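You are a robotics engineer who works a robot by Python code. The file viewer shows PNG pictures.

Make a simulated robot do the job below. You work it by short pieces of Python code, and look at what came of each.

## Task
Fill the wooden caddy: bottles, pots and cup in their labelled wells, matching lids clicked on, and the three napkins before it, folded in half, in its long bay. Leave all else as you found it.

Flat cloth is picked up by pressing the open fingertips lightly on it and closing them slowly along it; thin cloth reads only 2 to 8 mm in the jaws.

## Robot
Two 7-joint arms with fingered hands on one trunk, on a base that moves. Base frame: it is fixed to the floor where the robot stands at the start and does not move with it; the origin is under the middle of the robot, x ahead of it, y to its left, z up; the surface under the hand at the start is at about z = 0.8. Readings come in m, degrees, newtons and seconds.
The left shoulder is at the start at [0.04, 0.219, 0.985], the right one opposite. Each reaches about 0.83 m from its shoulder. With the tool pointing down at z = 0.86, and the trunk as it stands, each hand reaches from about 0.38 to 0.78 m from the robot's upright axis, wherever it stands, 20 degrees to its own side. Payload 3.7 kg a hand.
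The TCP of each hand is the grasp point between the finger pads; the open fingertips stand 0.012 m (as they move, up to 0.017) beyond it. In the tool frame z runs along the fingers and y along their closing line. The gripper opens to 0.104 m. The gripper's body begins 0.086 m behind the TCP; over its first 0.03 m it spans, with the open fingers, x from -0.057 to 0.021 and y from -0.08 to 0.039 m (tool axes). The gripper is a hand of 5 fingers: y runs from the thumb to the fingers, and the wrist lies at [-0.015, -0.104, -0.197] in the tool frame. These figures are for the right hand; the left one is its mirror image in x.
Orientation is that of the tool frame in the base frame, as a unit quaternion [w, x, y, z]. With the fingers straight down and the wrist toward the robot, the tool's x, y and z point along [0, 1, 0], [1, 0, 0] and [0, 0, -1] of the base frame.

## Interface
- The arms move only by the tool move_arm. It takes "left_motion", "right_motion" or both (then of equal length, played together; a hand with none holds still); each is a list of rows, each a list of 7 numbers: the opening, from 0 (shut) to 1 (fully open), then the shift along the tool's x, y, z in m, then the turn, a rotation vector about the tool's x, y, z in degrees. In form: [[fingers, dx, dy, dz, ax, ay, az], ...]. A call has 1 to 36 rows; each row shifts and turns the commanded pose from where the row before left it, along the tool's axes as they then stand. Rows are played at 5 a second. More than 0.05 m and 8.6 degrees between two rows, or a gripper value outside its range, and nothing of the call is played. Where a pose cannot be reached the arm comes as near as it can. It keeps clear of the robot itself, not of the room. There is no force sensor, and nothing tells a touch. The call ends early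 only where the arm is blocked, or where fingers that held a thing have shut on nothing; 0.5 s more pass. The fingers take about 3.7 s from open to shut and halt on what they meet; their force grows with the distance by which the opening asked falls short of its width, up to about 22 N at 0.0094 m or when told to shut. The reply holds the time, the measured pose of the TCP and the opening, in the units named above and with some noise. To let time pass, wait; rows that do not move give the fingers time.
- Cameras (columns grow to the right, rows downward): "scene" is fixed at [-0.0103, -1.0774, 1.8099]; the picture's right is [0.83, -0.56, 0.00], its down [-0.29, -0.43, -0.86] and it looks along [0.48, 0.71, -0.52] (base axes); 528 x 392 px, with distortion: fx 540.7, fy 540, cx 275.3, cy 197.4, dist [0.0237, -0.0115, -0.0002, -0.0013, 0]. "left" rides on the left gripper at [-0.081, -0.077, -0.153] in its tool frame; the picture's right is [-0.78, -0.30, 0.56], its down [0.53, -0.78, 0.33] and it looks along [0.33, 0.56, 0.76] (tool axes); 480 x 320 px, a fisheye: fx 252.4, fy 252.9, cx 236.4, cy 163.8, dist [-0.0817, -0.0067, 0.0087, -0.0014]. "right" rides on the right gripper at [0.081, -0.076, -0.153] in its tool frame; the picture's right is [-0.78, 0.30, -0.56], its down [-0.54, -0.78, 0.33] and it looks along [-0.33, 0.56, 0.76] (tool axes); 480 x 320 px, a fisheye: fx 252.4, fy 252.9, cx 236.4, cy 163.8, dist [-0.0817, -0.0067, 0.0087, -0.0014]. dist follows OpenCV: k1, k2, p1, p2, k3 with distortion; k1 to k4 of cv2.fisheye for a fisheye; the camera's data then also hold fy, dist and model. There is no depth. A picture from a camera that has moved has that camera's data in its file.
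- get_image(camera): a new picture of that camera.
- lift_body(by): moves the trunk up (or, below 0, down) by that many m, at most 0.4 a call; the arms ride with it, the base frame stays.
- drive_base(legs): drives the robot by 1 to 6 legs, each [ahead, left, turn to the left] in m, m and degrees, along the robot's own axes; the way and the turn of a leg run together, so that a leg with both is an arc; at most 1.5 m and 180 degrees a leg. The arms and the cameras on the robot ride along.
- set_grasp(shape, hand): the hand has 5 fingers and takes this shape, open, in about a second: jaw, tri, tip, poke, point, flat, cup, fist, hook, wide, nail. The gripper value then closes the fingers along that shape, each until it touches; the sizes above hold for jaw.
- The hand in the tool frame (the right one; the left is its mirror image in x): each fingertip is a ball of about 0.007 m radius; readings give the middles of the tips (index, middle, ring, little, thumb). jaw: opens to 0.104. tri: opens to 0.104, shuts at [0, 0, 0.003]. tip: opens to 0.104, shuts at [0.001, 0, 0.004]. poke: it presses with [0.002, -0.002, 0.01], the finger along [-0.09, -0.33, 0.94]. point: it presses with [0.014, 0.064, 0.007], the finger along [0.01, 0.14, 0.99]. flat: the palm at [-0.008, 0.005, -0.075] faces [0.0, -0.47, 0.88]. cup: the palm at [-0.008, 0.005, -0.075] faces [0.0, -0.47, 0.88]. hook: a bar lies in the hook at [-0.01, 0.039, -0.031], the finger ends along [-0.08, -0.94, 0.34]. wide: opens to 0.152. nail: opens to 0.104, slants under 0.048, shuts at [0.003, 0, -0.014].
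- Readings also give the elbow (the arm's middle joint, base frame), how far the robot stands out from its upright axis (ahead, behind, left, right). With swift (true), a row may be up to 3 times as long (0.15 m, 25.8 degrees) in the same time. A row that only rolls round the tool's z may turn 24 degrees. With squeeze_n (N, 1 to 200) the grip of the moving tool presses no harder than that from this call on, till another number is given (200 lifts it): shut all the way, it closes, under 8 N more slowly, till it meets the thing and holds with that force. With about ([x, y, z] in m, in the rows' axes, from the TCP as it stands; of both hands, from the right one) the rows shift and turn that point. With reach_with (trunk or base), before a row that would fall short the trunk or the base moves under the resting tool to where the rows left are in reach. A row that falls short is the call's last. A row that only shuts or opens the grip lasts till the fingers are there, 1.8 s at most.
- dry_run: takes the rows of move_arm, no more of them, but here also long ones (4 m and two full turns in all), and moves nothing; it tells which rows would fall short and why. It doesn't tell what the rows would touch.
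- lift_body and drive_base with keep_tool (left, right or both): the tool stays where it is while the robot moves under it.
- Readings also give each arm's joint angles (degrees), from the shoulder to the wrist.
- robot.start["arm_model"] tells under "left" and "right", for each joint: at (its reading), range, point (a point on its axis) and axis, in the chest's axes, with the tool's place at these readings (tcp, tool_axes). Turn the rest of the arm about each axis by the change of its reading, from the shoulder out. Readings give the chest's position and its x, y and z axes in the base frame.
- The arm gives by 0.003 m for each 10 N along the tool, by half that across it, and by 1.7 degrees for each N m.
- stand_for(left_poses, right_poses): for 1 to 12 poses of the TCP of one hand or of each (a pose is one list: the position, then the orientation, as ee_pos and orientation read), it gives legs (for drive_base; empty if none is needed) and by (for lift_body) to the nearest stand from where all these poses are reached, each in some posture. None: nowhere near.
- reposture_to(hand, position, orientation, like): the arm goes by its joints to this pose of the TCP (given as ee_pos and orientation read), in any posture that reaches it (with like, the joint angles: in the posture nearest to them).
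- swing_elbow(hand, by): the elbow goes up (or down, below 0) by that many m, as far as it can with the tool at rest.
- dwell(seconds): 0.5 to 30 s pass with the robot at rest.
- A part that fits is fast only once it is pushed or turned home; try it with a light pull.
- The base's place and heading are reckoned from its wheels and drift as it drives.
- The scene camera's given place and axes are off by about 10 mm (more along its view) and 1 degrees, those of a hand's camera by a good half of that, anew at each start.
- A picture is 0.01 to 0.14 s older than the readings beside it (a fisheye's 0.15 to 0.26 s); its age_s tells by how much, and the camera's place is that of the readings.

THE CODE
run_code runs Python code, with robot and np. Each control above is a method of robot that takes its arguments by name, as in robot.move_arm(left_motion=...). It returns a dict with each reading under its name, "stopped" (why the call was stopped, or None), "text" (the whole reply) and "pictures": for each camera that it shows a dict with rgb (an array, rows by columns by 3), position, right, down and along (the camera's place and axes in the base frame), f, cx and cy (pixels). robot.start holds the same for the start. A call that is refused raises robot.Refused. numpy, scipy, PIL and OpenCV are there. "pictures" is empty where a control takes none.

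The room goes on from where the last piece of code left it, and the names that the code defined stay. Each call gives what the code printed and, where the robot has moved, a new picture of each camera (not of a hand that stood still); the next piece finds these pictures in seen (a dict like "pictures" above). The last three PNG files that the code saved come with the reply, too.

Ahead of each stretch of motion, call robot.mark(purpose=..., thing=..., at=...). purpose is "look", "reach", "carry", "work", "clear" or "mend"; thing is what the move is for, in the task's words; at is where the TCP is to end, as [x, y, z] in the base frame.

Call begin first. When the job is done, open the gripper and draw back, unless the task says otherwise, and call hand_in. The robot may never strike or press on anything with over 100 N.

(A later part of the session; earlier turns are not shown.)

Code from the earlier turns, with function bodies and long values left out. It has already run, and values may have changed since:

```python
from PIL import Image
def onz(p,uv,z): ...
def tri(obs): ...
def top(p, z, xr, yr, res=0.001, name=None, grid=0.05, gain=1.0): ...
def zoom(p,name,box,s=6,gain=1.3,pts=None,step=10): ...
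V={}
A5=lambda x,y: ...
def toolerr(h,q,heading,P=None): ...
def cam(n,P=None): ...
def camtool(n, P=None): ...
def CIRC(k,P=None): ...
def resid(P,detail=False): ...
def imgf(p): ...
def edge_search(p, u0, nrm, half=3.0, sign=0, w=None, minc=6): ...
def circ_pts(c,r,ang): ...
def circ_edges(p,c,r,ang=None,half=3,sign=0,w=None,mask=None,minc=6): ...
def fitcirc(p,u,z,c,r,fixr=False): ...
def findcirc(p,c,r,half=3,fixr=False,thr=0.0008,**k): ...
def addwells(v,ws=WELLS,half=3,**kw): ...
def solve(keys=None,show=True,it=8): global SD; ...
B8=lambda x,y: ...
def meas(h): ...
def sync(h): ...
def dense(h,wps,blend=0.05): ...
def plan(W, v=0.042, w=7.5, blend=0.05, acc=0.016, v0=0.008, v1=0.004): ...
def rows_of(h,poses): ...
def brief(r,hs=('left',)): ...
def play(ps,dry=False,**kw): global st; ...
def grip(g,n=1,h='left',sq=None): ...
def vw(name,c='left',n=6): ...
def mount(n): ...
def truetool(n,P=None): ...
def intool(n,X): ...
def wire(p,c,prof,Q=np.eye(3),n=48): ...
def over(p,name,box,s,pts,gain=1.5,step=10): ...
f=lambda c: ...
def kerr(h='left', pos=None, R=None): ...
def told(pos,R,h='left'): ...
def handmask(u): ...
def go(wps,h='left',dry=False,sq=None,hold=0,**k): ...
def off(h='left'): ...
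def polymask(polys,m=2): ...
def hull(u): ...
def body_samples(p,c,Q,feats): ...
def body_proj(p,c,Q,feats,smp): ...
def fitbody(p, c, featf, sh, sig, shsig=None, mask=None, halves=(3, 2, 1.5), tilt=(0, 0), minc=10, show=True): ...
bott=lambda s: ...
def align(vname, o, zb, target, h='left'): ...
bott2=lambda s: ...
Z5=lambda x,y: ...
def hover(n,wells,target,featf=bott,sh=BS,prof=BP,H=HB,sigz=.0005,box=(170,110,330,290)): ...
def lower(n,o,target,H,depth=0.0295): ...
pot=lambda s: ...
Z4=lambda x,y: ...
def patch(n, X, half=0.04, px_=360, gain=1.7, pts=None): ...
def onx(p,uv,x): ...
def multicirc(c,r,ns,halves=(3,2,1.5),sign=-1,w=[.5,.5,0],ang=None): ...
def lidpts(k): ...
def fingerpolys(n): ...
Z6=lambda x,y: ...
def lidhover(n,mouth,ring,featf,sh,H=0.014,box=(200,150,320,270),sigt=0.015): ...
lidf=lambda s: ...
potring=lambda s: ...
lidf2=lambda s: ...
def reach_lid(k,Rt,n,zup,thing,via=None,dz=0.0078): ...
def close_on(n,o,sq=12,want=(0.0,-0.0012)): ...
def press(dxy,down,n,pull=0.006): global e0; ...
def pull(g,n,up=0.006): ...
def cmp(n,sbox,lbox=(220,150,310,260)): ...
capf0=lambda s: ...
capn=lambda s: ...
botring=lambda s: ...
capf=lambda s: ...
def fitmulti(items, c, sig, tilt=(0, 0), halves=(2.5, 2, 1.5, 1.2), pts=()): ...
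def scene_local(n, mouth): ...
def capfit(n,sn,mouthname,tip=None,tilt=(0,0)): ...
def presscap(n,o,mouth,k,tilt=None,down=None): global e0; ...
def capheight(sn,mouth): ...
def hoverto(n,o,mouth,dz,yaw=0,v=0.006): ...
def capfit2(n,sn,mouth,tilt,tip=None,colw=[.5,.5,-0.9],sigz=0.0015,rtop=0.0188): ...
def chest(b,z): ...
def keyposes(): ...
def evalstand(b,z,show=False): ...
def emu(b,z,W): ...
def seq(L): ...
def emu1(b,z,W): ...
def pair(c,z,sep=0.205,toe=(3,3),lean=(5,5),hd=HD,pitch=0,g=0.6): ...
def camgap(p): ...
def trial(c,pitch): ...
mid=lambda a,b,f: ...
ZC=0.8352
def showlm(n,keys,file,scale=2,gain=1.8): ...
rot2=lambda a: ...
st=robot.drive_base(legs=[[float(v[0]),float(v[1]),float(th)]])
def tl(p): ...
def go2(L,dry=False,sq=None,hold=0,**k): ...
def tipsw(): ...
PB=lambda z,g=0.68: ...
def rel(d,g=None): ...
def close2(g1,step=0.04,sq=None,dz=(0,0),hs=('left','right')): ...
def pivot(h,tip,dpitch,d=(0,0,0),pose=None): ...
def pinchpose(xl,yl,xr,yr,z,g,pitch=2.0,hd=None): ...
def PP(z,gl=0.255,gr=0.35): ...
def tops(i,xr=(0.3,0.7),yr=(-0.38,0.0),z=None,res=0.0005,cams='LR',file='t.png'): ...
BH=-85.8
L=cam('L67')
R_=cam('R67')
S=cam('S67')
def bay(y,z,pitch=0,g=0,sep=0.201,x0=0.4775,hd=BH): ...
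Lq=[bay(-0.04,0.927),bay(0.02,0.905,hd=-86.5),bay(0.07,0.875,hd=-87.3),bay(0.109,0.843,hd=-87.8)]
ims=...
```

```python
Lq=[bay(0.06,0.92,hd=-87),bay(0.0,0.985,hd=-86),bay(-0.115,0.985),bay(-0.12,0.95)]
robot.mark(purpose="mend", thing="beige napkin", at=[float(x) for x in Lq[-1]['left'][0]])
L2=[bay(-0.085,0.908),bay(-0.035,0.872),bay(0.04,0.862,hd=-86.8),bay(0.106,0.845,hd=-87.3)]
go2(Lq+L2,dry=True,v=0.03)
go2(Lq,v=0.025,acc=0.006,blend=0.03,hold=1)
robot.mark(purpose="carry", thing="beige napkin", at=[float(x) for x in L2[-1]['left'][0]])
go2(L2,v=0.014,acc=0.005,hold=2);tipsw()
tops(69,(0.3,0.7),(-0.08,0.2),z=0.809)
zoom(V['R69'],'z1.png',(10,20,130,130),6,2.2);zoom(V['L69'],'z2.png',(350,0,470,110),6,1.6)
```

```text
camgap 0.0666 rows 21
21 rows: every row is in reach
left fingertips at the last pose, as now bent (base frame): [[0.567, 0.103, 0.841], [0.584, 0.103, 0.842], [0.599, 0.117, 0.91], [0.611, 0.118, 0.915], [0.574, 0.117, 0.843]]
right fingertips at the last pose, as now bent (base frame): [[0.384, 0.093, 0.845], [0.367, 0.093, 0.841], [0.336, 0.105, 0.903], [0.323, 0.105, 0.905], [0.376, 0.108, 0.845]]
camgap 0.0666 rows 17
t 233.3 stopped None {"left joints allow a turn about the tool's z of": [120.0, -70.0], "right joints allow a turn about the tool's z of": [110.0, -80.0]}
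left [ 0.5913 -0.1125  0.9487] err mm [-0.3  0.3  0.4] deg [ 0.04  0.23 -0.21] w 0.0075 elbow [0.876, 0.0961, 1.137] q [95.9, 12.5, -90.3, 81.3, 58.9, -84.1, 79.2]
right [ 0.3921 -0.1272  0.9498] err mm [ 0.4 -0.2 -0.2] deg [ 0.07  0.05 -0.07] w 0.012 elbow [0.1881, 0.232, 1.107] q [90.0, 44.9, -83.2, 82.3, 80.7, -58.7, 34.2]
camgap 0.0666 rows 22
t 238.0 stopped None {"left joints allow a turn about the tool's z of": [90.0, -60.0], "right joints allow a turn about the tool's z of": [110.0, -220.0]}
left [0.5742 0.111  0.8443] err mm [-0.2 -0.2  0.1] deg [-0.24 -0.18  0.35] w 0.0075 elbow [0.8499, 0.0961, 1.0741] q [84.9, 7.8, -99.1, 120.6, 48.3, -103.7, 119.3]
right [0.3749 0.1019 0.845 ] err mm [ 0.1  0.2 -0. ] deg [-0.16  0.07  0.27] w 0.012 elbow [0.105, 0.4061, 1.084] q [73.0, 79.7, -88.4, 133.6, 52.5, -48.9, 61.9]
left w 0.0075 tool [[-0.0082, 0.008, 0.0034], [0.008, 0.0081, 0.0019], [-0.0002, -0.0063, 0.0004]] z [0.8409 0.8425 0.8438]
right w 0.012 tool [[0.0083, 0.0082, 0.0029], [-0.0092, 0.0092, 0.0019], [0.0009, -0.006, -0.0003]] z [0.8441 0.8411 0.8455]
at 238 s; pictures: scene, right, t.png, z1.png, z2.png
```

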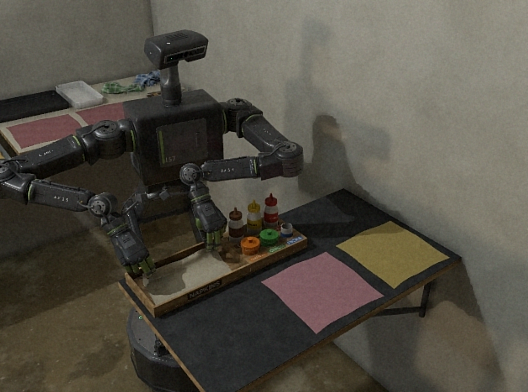

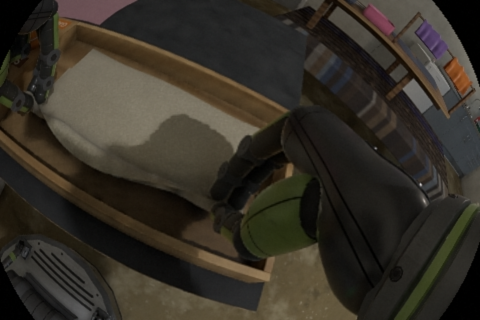

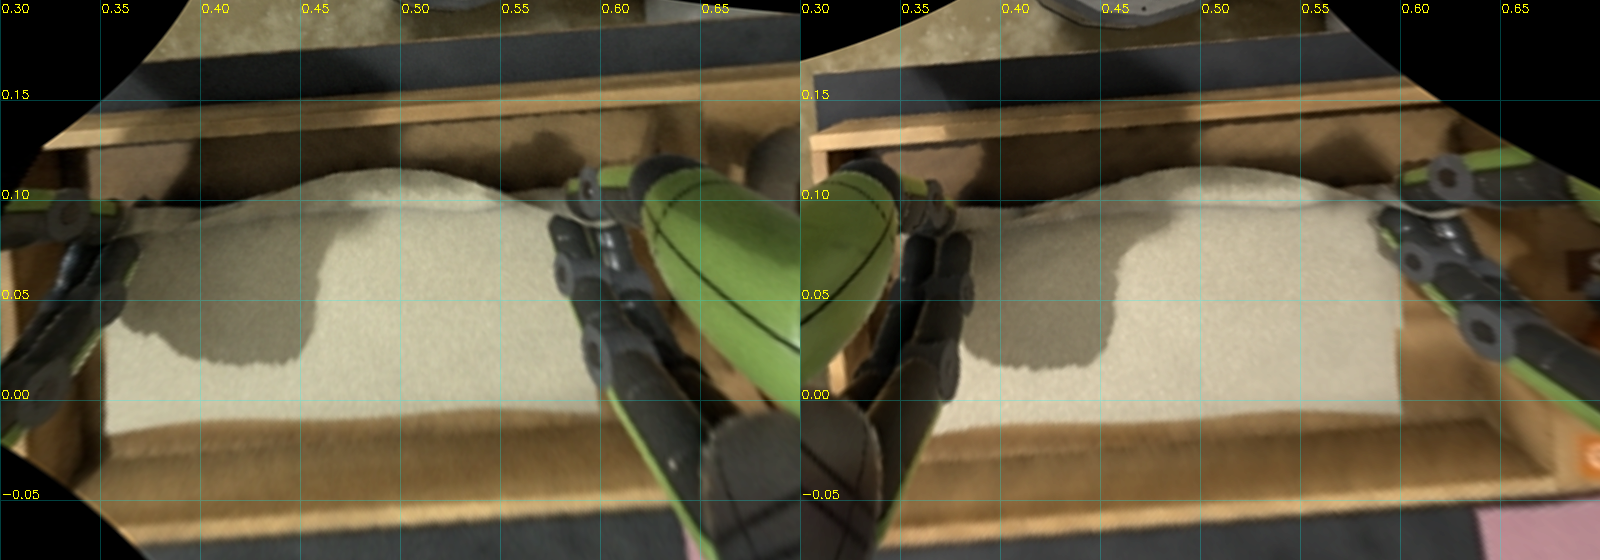

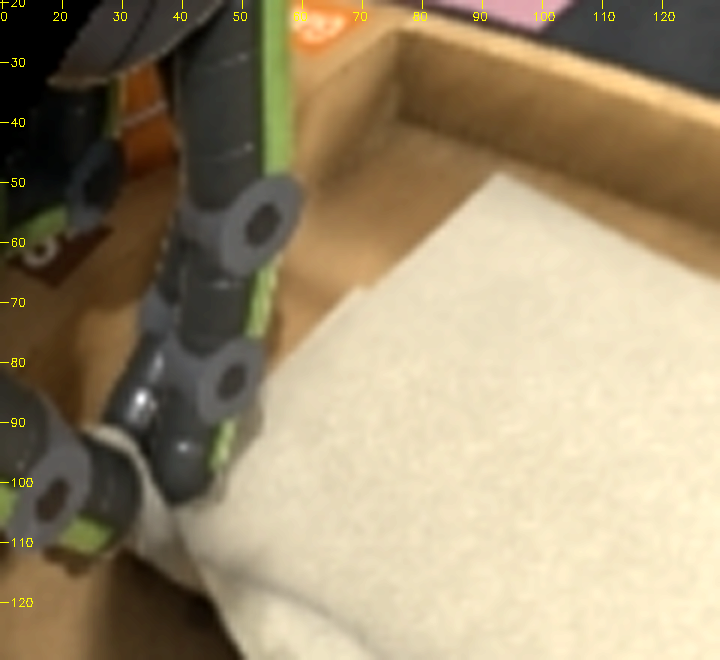

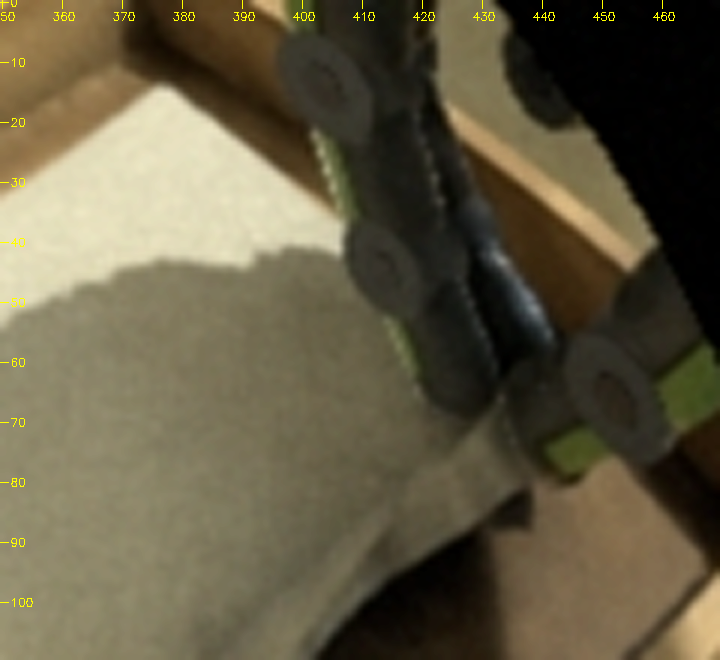

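```python
Lq=[bay(0.06,0.888,hd=-86.8),bay(0.012,0.917,hd=-86.2),bay(-0.014,0.929)]
robot.mark(purpose="mend", thing="beige napkin", at=[float(x) for x in Lq[-1]['left'][0]])
go2(Lq,v=0.014,acc=0.005,hold=2)
tops(70,(0.3,0.7),(-0.08,0.12),z=0.808)
zoom(V['L70'],'z1.png',(220,50,480,280),4,1.6);zoom(V['R70'],'z2.png',(0,70,260,300),4,2.2)
```

```text
camgap 0.0668 rows 14
t 241.1 stopped None {"left joints allow a turn about the tool's z of": [220.0, -110.0], "right joints allow a turn about the tool's z of": [170.0, -180.0]}
left [ 0.5833 -0.0063  0.9272] err mm [-0.2  0.5 -0.5] deg [-0.06  0.27 -0.31] w 0.0075 elbow [0.8869, 0.0961, 1.1269] q [94.1, 14.5, -90.6, 104.4, 56.8, -94.7, 97.4]
right [ 0.3836 -0.0207  0.9292] err mm [-0.2  0.2  0.3] deg [-0.19  0.04  0.02] w 0.012 elbow [0.134, 0.3093, 1.101] q [88.0, 61.9, -84.7, 110.1, 73.8, -57.7, 47.4]
at 241 s; pictures: scene, right, left, t.png, z1.png, z2.png
```

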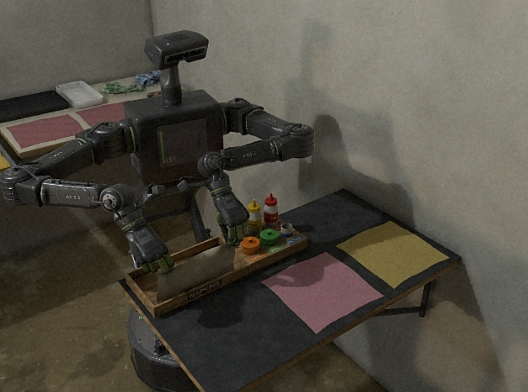

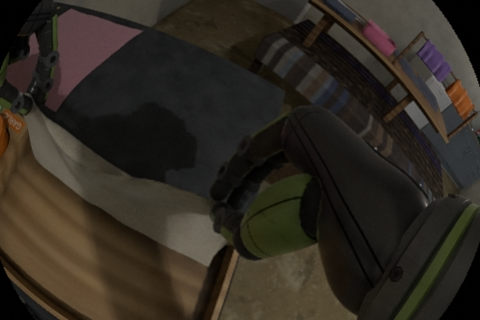

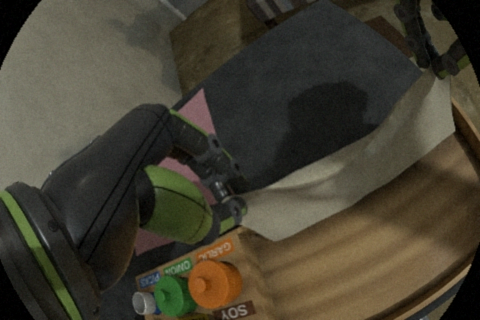

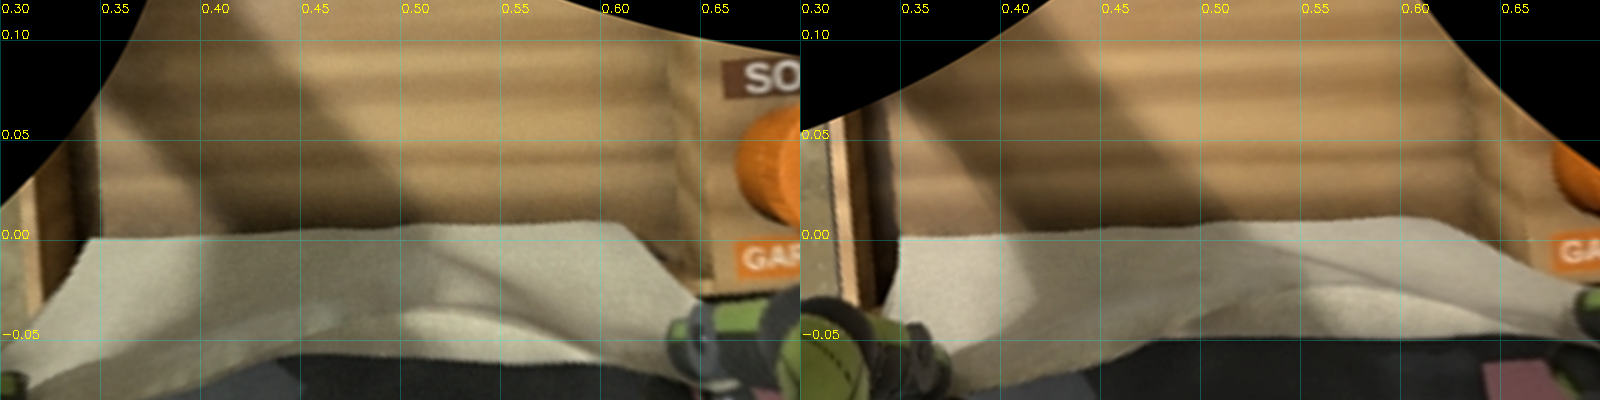

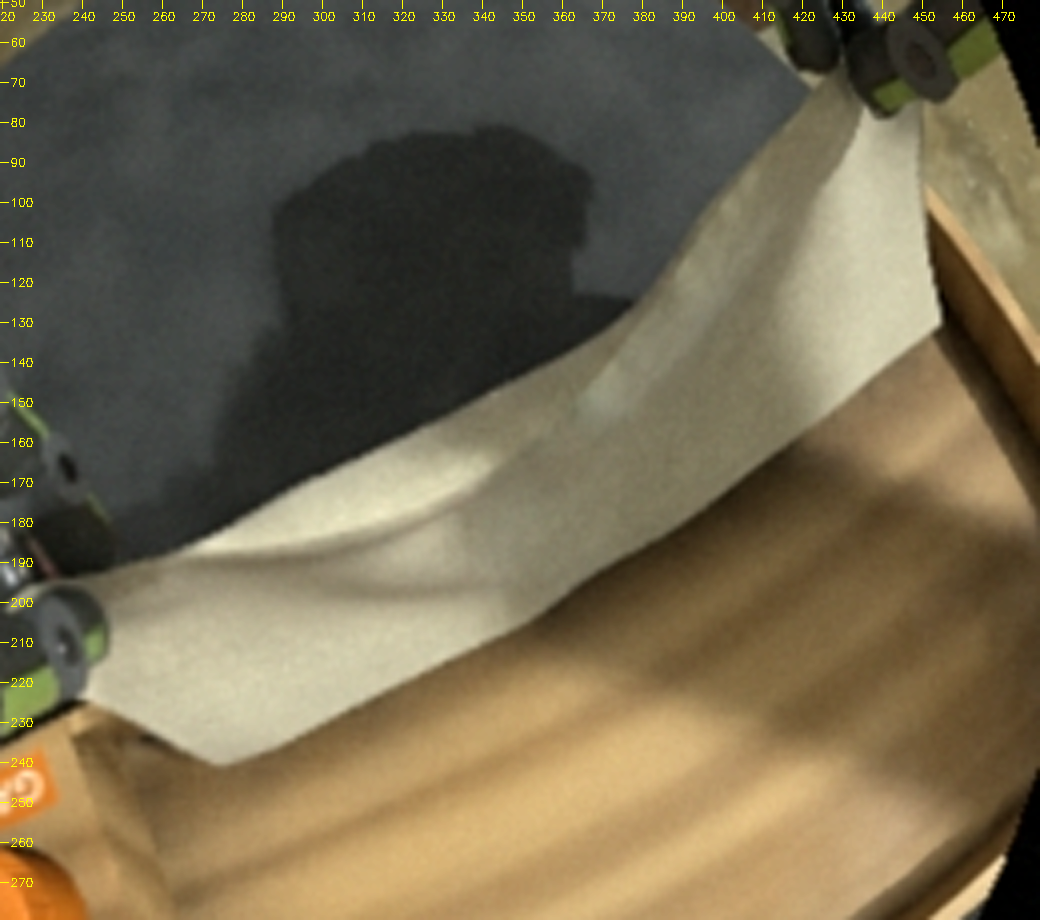

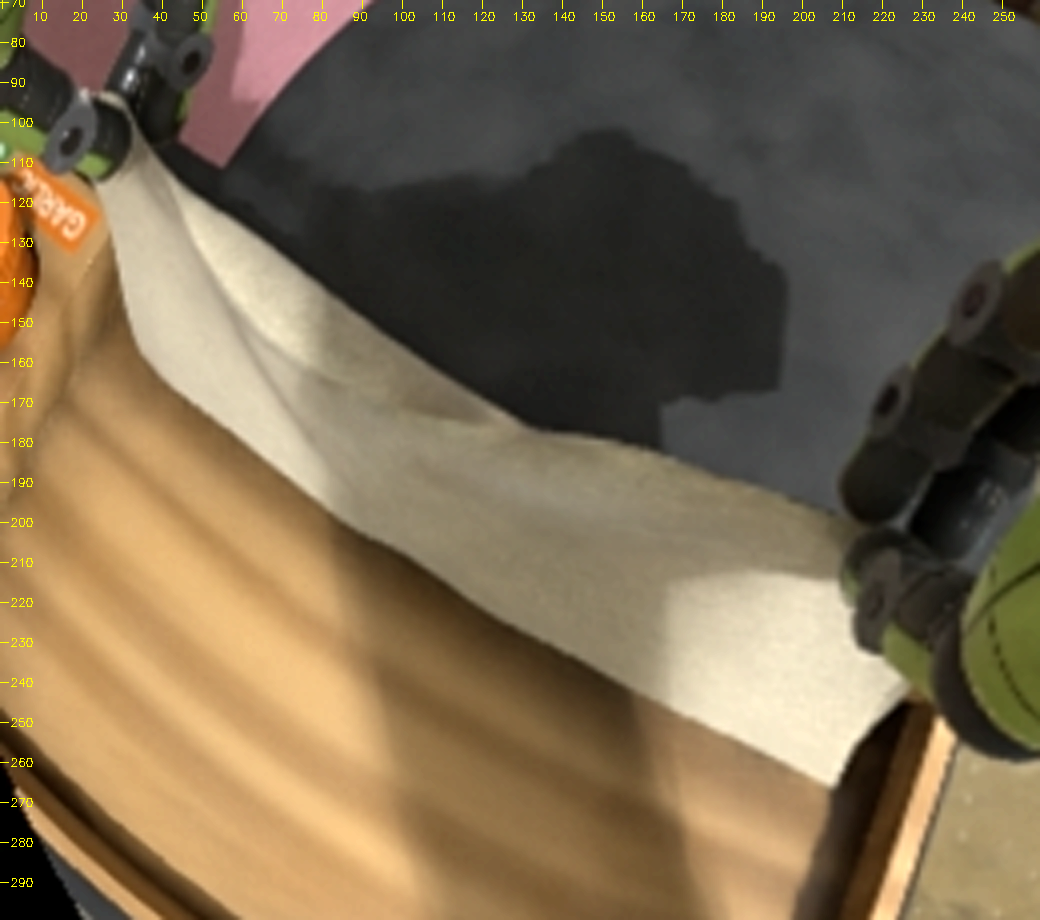

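```python
L=cam('L70');R_=cam('R70')
print('NW',tri([(L,np.array([455,131.])),(R_,np.array([208,266.5]))]))
print('NE',tri([(L,np.array([274,241.])),(R_,np.array([35.5,159.5]))]))
zoom(vw('S70','scene',12),'z3.png',(130,215,260,325),8,1.7)
```

```text
NW (array([0.352 , 0.0044, 0.8197]), [array([-0.1, -0.2]), array([-0.1,  0.2])])
NE (array([0.6062, 0.0118, 0.8175]), [array([0.8, 1.1]), array([ 0.3, -1.2])])
at 241 s; pictures: z3.png
```

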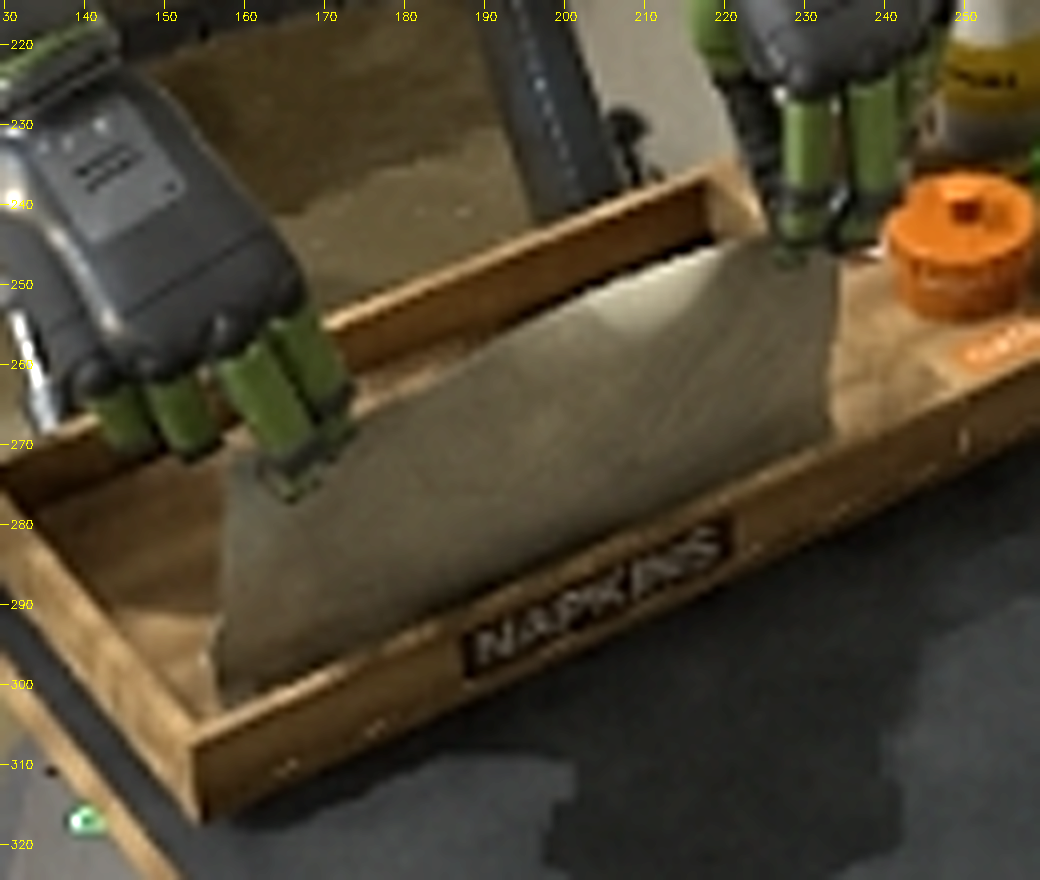

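```python
Lq=[bay(-0.013,0.915),bay(0.012,0.903),bay(0.05,0.875),bay(0.1,0.828,hd=-86.3)]
robot.mark(purpose="carry", thing="beige napkin", at=[float(x) for x in Lq[-1]['left'][0]])
go2(Lq,v=0.011,acc=0.005,blend=0.01,hold=2);tipsw()
tops(71,(0.3,0.7),(-0.08,0.2),z=0.809)
zoom(V['R71'],'z1.png',(10,10,130,130),6,2.2);zoom(V['L71'],'z2.png',(350,0,470,110),6,1.6)
```

```text
camgap 0.0668 rows 17
t 244.6 stopped None {"left joints allow a turn about the tool's z of": [90.0, -60.0], "right joints allow a turn about the tool's z of": [120.0, -20.0]}
left [0.574  0.1072 0.8269] err mm [-0.8  0.2 -0.4] deg [-0.02  0.28  0.27] w 0.0075 elbow [0.851, 0.0969, 1.065] q [83.3, 7.9, -101.1, 119.2, 46.2, -102.1, 120.1]
right [0.3755 0.0942 0.8291] err mm [0.1 0.2 1. ] deg [ 0.12 -0.26 -0.12] w 0.012 elbow [0.1071, 0.3971, 1.079] q [72.0, 78.0, -90.0, 130.9, 51.1, -46.7, 61.6]
left w 0.0075 tool [[-0.0079, 0.0072, 0.0032], [0.008, 0.0081, 0.0019], [-0.0002, -0.0063, 0.0004]] z [0.8238 0.825  0.8265]
right w 0.012 tool [[0.0083, 0.0082, 0.0029], [-0.0092, 0.0092, 0.0019], [0.0009, -0.006, -0.0003]] z [0.8282 0.8251 0.8296]
at 245 s; pictures: scene, right, left, t.png, z1.png, z2.png
```

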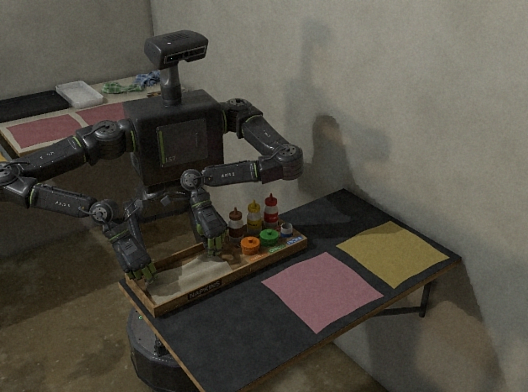

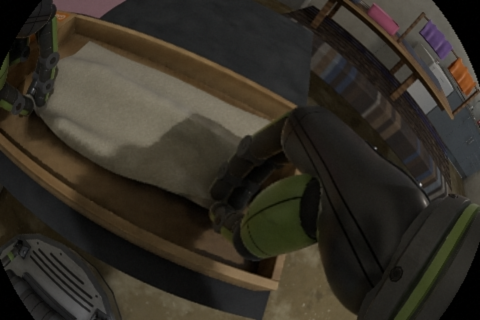

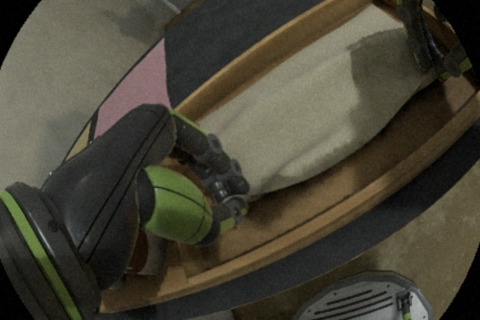

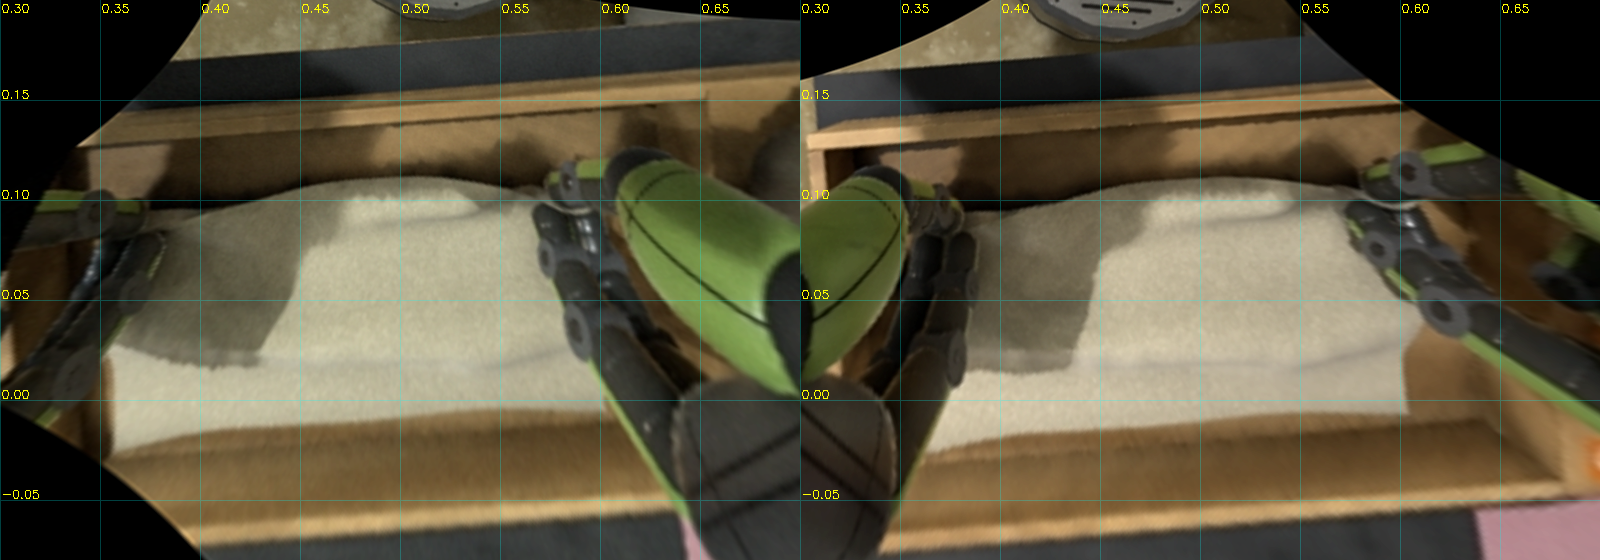

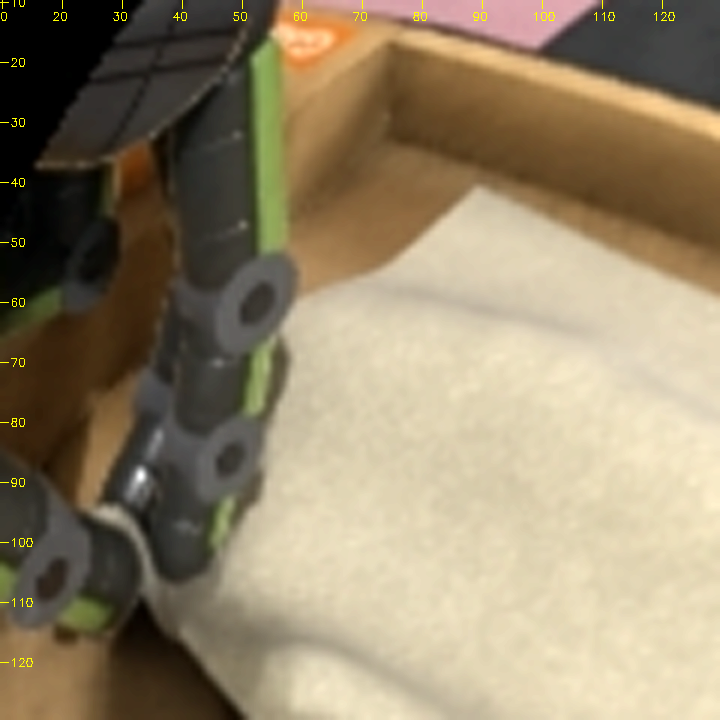

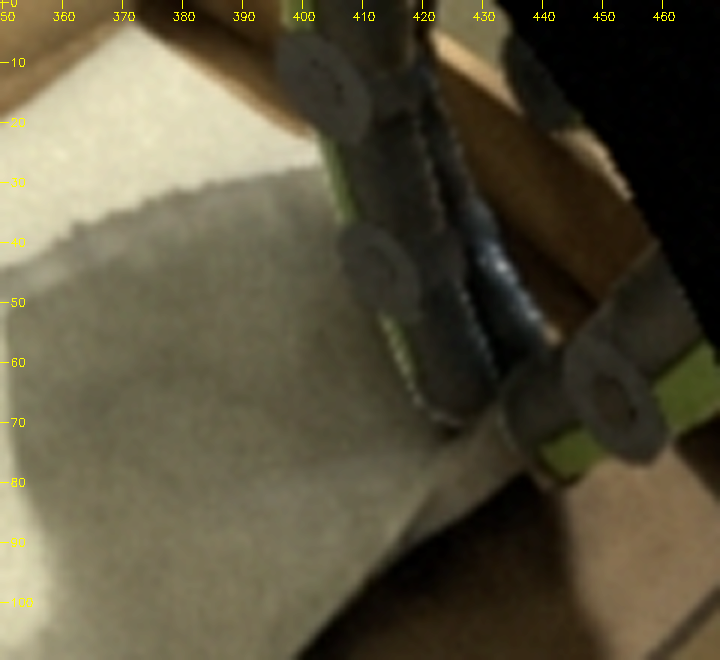

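```python
vw('L71b','left',20);vw('R71b','right',20);vw('S71b','scene',20)
ims=[top(cam(n),0.809,(0.33,0.64),(-0.04,0.13),res=0.0003,gain=g,grid=0.02) for n,g in (('L71b',1.5),('R71b',1.9))]
Image.fromarray(np.vstack(ims)).save('t.png')
zoom(V['S71b'],'z3.png',(125,235,250,320),9,1.5)
print(cam('L71b')['position'],cam('R71b')['position'])
```

```text
[0.4888 0.1835 0.9781] [0.4045 0.1688 0.9924]
at 245 s; pictures: t.png, z3.png
```

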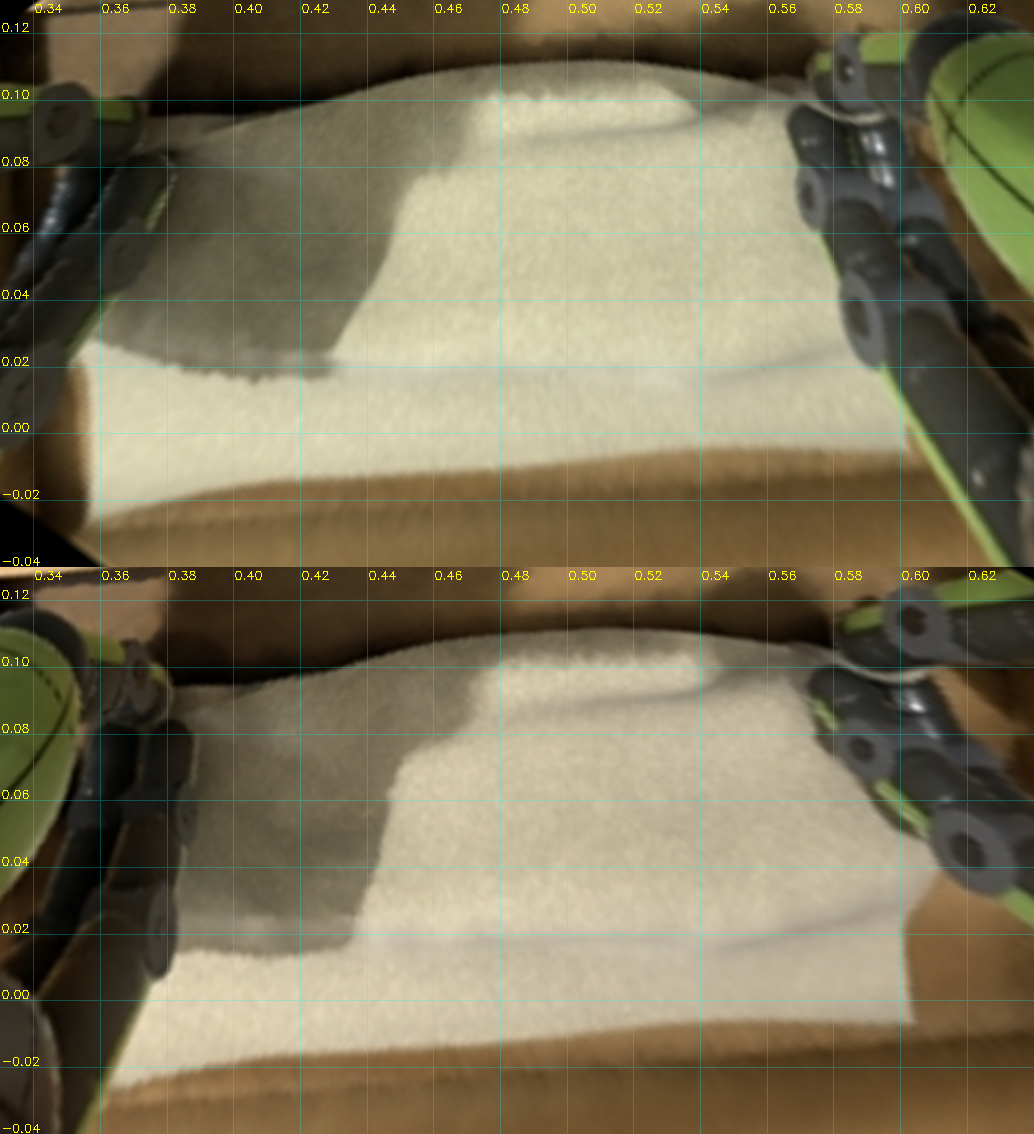

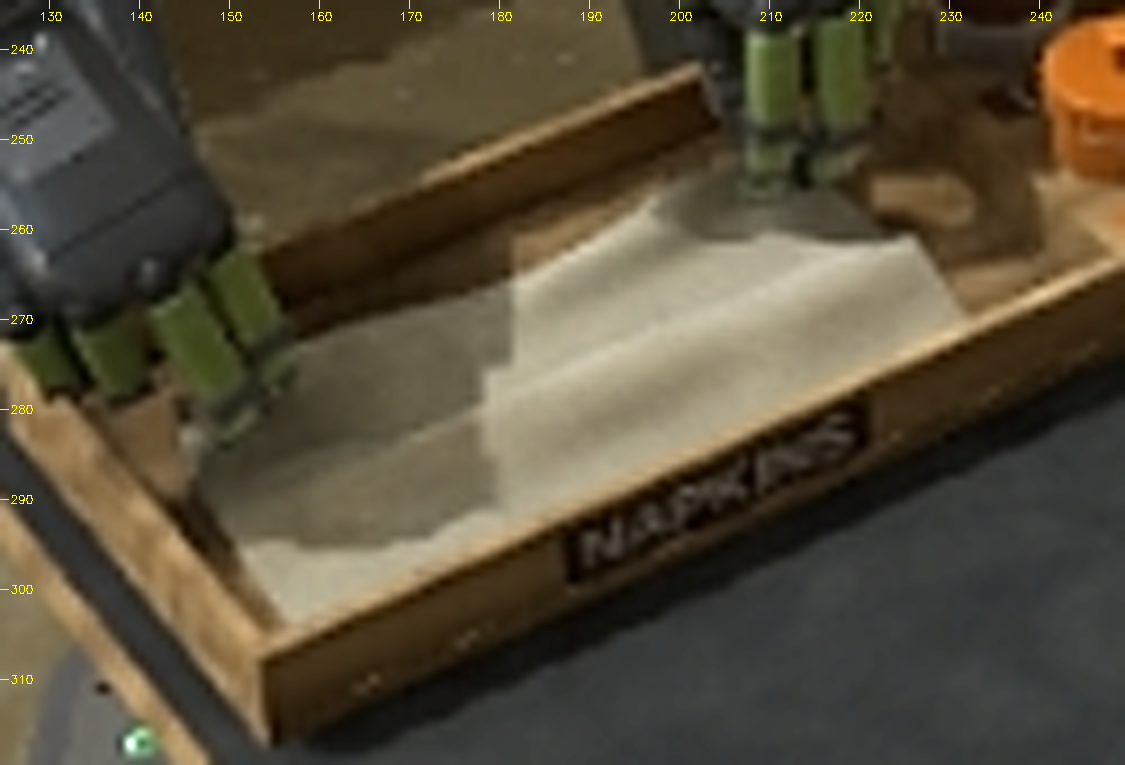

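```python
Lq=[bay(0.11,0.8245,hd=-86.6)]
go2(Lq,v=0.005,hold=2);tipsw()
vw('L72','left',12);vw('R72','right',12);vw('S72','scene',12)
ims=[top(cam(n),0.809,(0.33,0.64),(-0.04,0.13),res=0.0003,gain=g,grid=0.02) for n,g in (('L72',1.5),('R72',1.9))]
Image.fromarray(np.vstack(ims)).save('t.png')
zoom(V['S72'],'z3.png',(125,235,250,320),9,1.5)
```

```text
camgap 0.067 rows 5
t 245.8 stopped None {"left joints allow a turn about the tool's z of": [90.0, -60.0], "right joints allow a turn about the tool's z of": [110.0, -20.0]}
left [0.5738 0.117  0.8238] err mm [-0.2  0.5 -0. ] deg [-0.03  0.27  0.11] w 0.0075 elbow [0.8481, 0.097, 1.0611] q [82.7, 7.3, -101.5, 120.3, 45.7, -103.0, 121.2]
right [0.3745 0.1047 0.8253] err mm [-0.1  0.2  0.7] deg [ 0.12 -0.26  0.18] w 0.012 elbow [0.1051, 0.4061, 1.0801] q [70.8, 79.5, -90.3, 132.5, 49.3, -46.0, 62.5]
left w 0.0075 tool [[-0.0079, 0.0072, 0.0032], [0.008, 0.0081, 0.0019], [-0.0002, -0.0063, 0.0004]] z [0.8207 0.8219 0.8234]
right w 0.012 tool [[0.0083, 0.0082, 0.0029], [-0.0092, 0.0092, 0.0019], [0.0009, -0.006, -0.0003]] z [0.8244 0.8213 0.8258]
at 246 s; pictures: scene, right, left, t.png, z3.png
```

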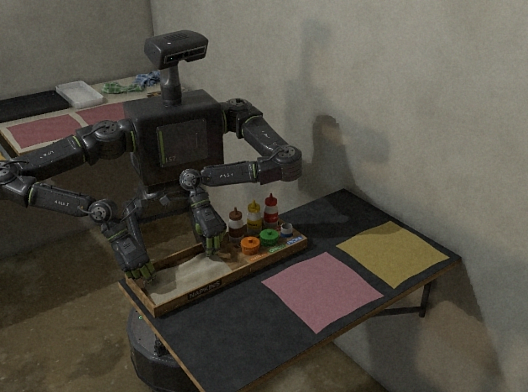

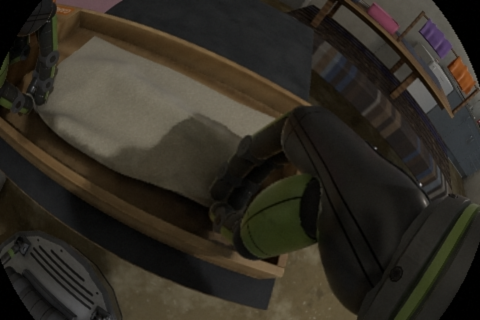

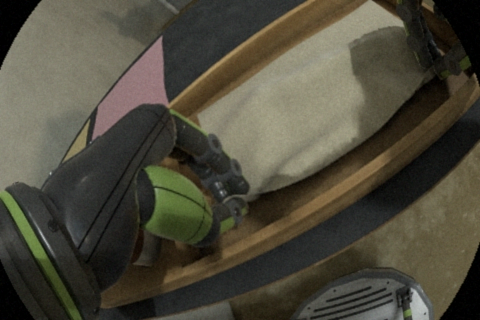

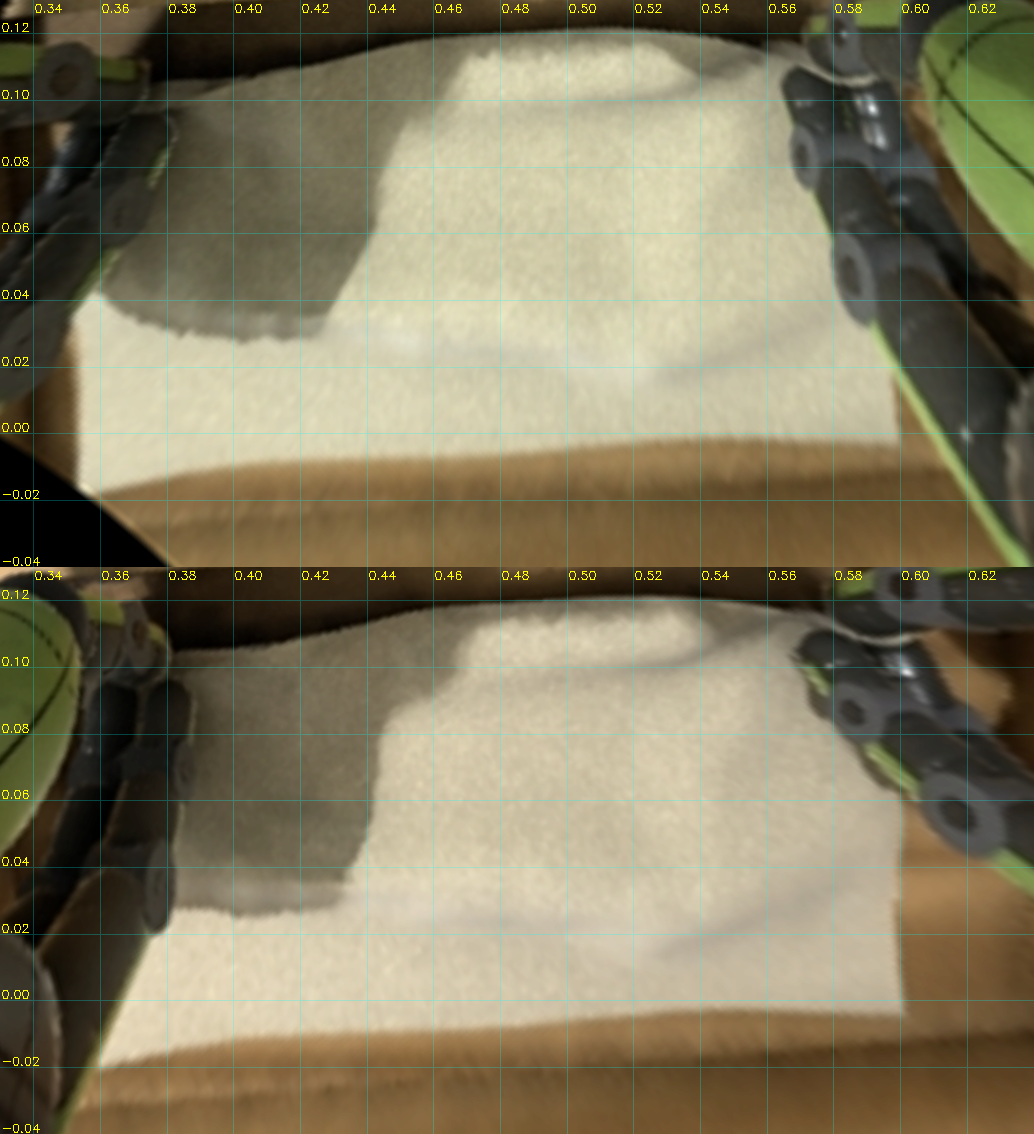

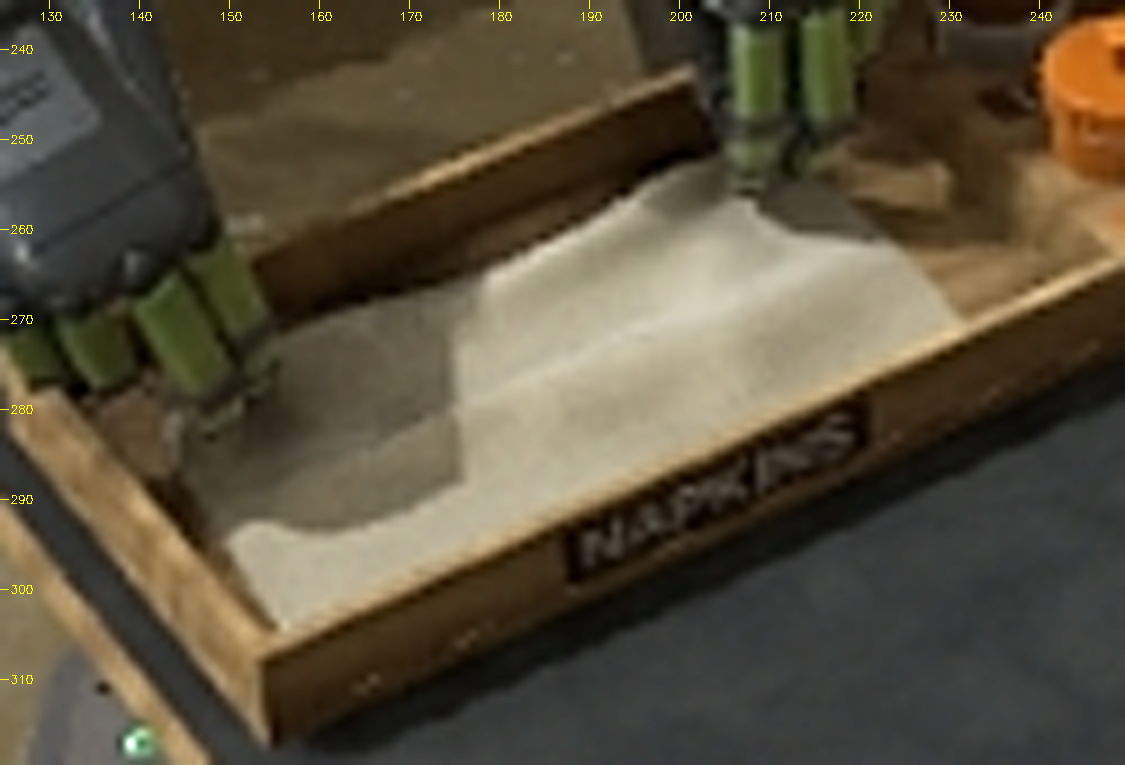

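```python
B=tuple(st['robot x, y, heading'])
Lq=[bay(0.112,0.87),bay(0.12,0.92),bay(0.128,0.962),bay(0.128,0.95),bay(0.07,0.885),bay(0.02,0.83)]
for z in (1.105,1.14,1.165,1.19,1.22):
    c1=np.array(st['chest position']);dz=z-c1[2]
    W={h:[(q[h][0]-[0,0,dz],q[h][1],0) for q in Lq] for h in ('left','right')}
    print(z,'\n'.join(l for l in robot.dry_run(**{h+'_motion':rows_of(h,W[h]) for h in W})['text'].split('\n') if 'fingertips' not in l)[:300])
    Lp=[bay(0.02,0.9),pair((0.776,-0.19),0.9),pair((0.776,-0.19),0.81)]
    W={h:[(q[h][0]-[0,0,dz],q[h][1],0) for q in Lp] for h in ('left','right')}
    print('   pink','\n'.join(l for l in robot.dry_run(**{h+'_motion':rows_of(h,W[h]) for h in W})['text'].split('\n') if 'fingertips' not in l)[:200])
```

```text
1.105 every row is in reach
   pink every row is in reach
1.14 every row is in reach
   pink every row is in reach
1.165 every row is in reach
   pink every row is in reach
1.19 every row is in reach
   pink every row is in reach
1.22 every row is in reach
   pink right hand would fall short: row 3 (row 3: joint 2 at its end (1 is at the shoulder); short by 0.034 m and 0.0 degrees; the last pose is in reach with the trunk moved by -0.05 m; with reach_with the r
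at 246 s; pictures: scene
```

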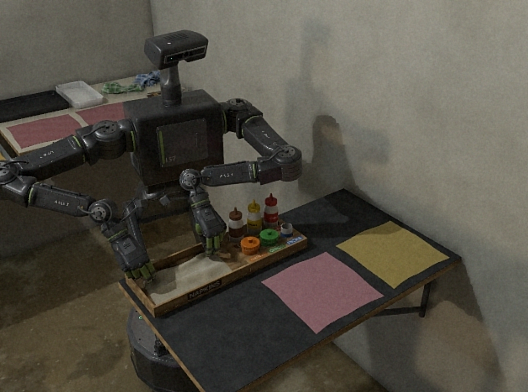

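```python
Lq=[bay(0.108,0.87),bay(0.112,0.92),bay(0.118,0.962)]
robot.mark(purpose="mend", thing="beige napkin", at=[float(x) for x in Lq[-1]['left'][0]])
go2(Lq,v=0.016,acc=0.005,hold=3);tipsw()
vw('L73','left',10);vw('R73','right',10);vw('S73','scene',10)
zoom(V['L73'],'z1.png',(220,50,480,280),4,1.6);zoom(V['R73'],'z2.png',(0,70,260,300),4,2.2);zoom(V['S73'],'z3.png',(115,190,255,320),7,1.7)
```

```text
camgap 0.0669 rows 13
t 248.4 stopped None {"left joints allow a turn about the tool's z of": [270.0, -80.0], "right joints allow a turn about the tool's z of": [120.0, -220.0]}
left [0.5733 0.1261 0.9608] err mm [-0.2  1.  -0.3] deg [-0.08 -0.05  0.12] w 0.0075 elbow [0.8448, 0.11, 1.204] q [108.5, 6.7, -92.7, 122.3, 74.2, -100.7, 122.8]
right [0.374  0.1113 0.9618] err mm [ 0.1  0.2 -0.1] deg [-0.18  0.14 -0.1 ] w 0.012 elbow [0.1032, 0.416, 1.1091] q [89.9, 82.1, -78.4, 136.0, 78.6, -64.0, 52.8]
left w 0.0075 tool [[-0.0079, 0.0072, 0.0032], [0.008, 0.0081, 0.0019], [-0.0002, -0.0063, 0.0004]] z [0.9576 0.9589 0.9604]
right w 0.012 tool [[0.0083, 0.0082, 0.0029], [-0.0092, 0.0092, 0.0019], [0.0009, -0.006, -0.0003]] z [0.9608 0.9579 0.9623]
at 249 s; pictures: scene, right, left, z1.png, z2.png, z3.png
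```

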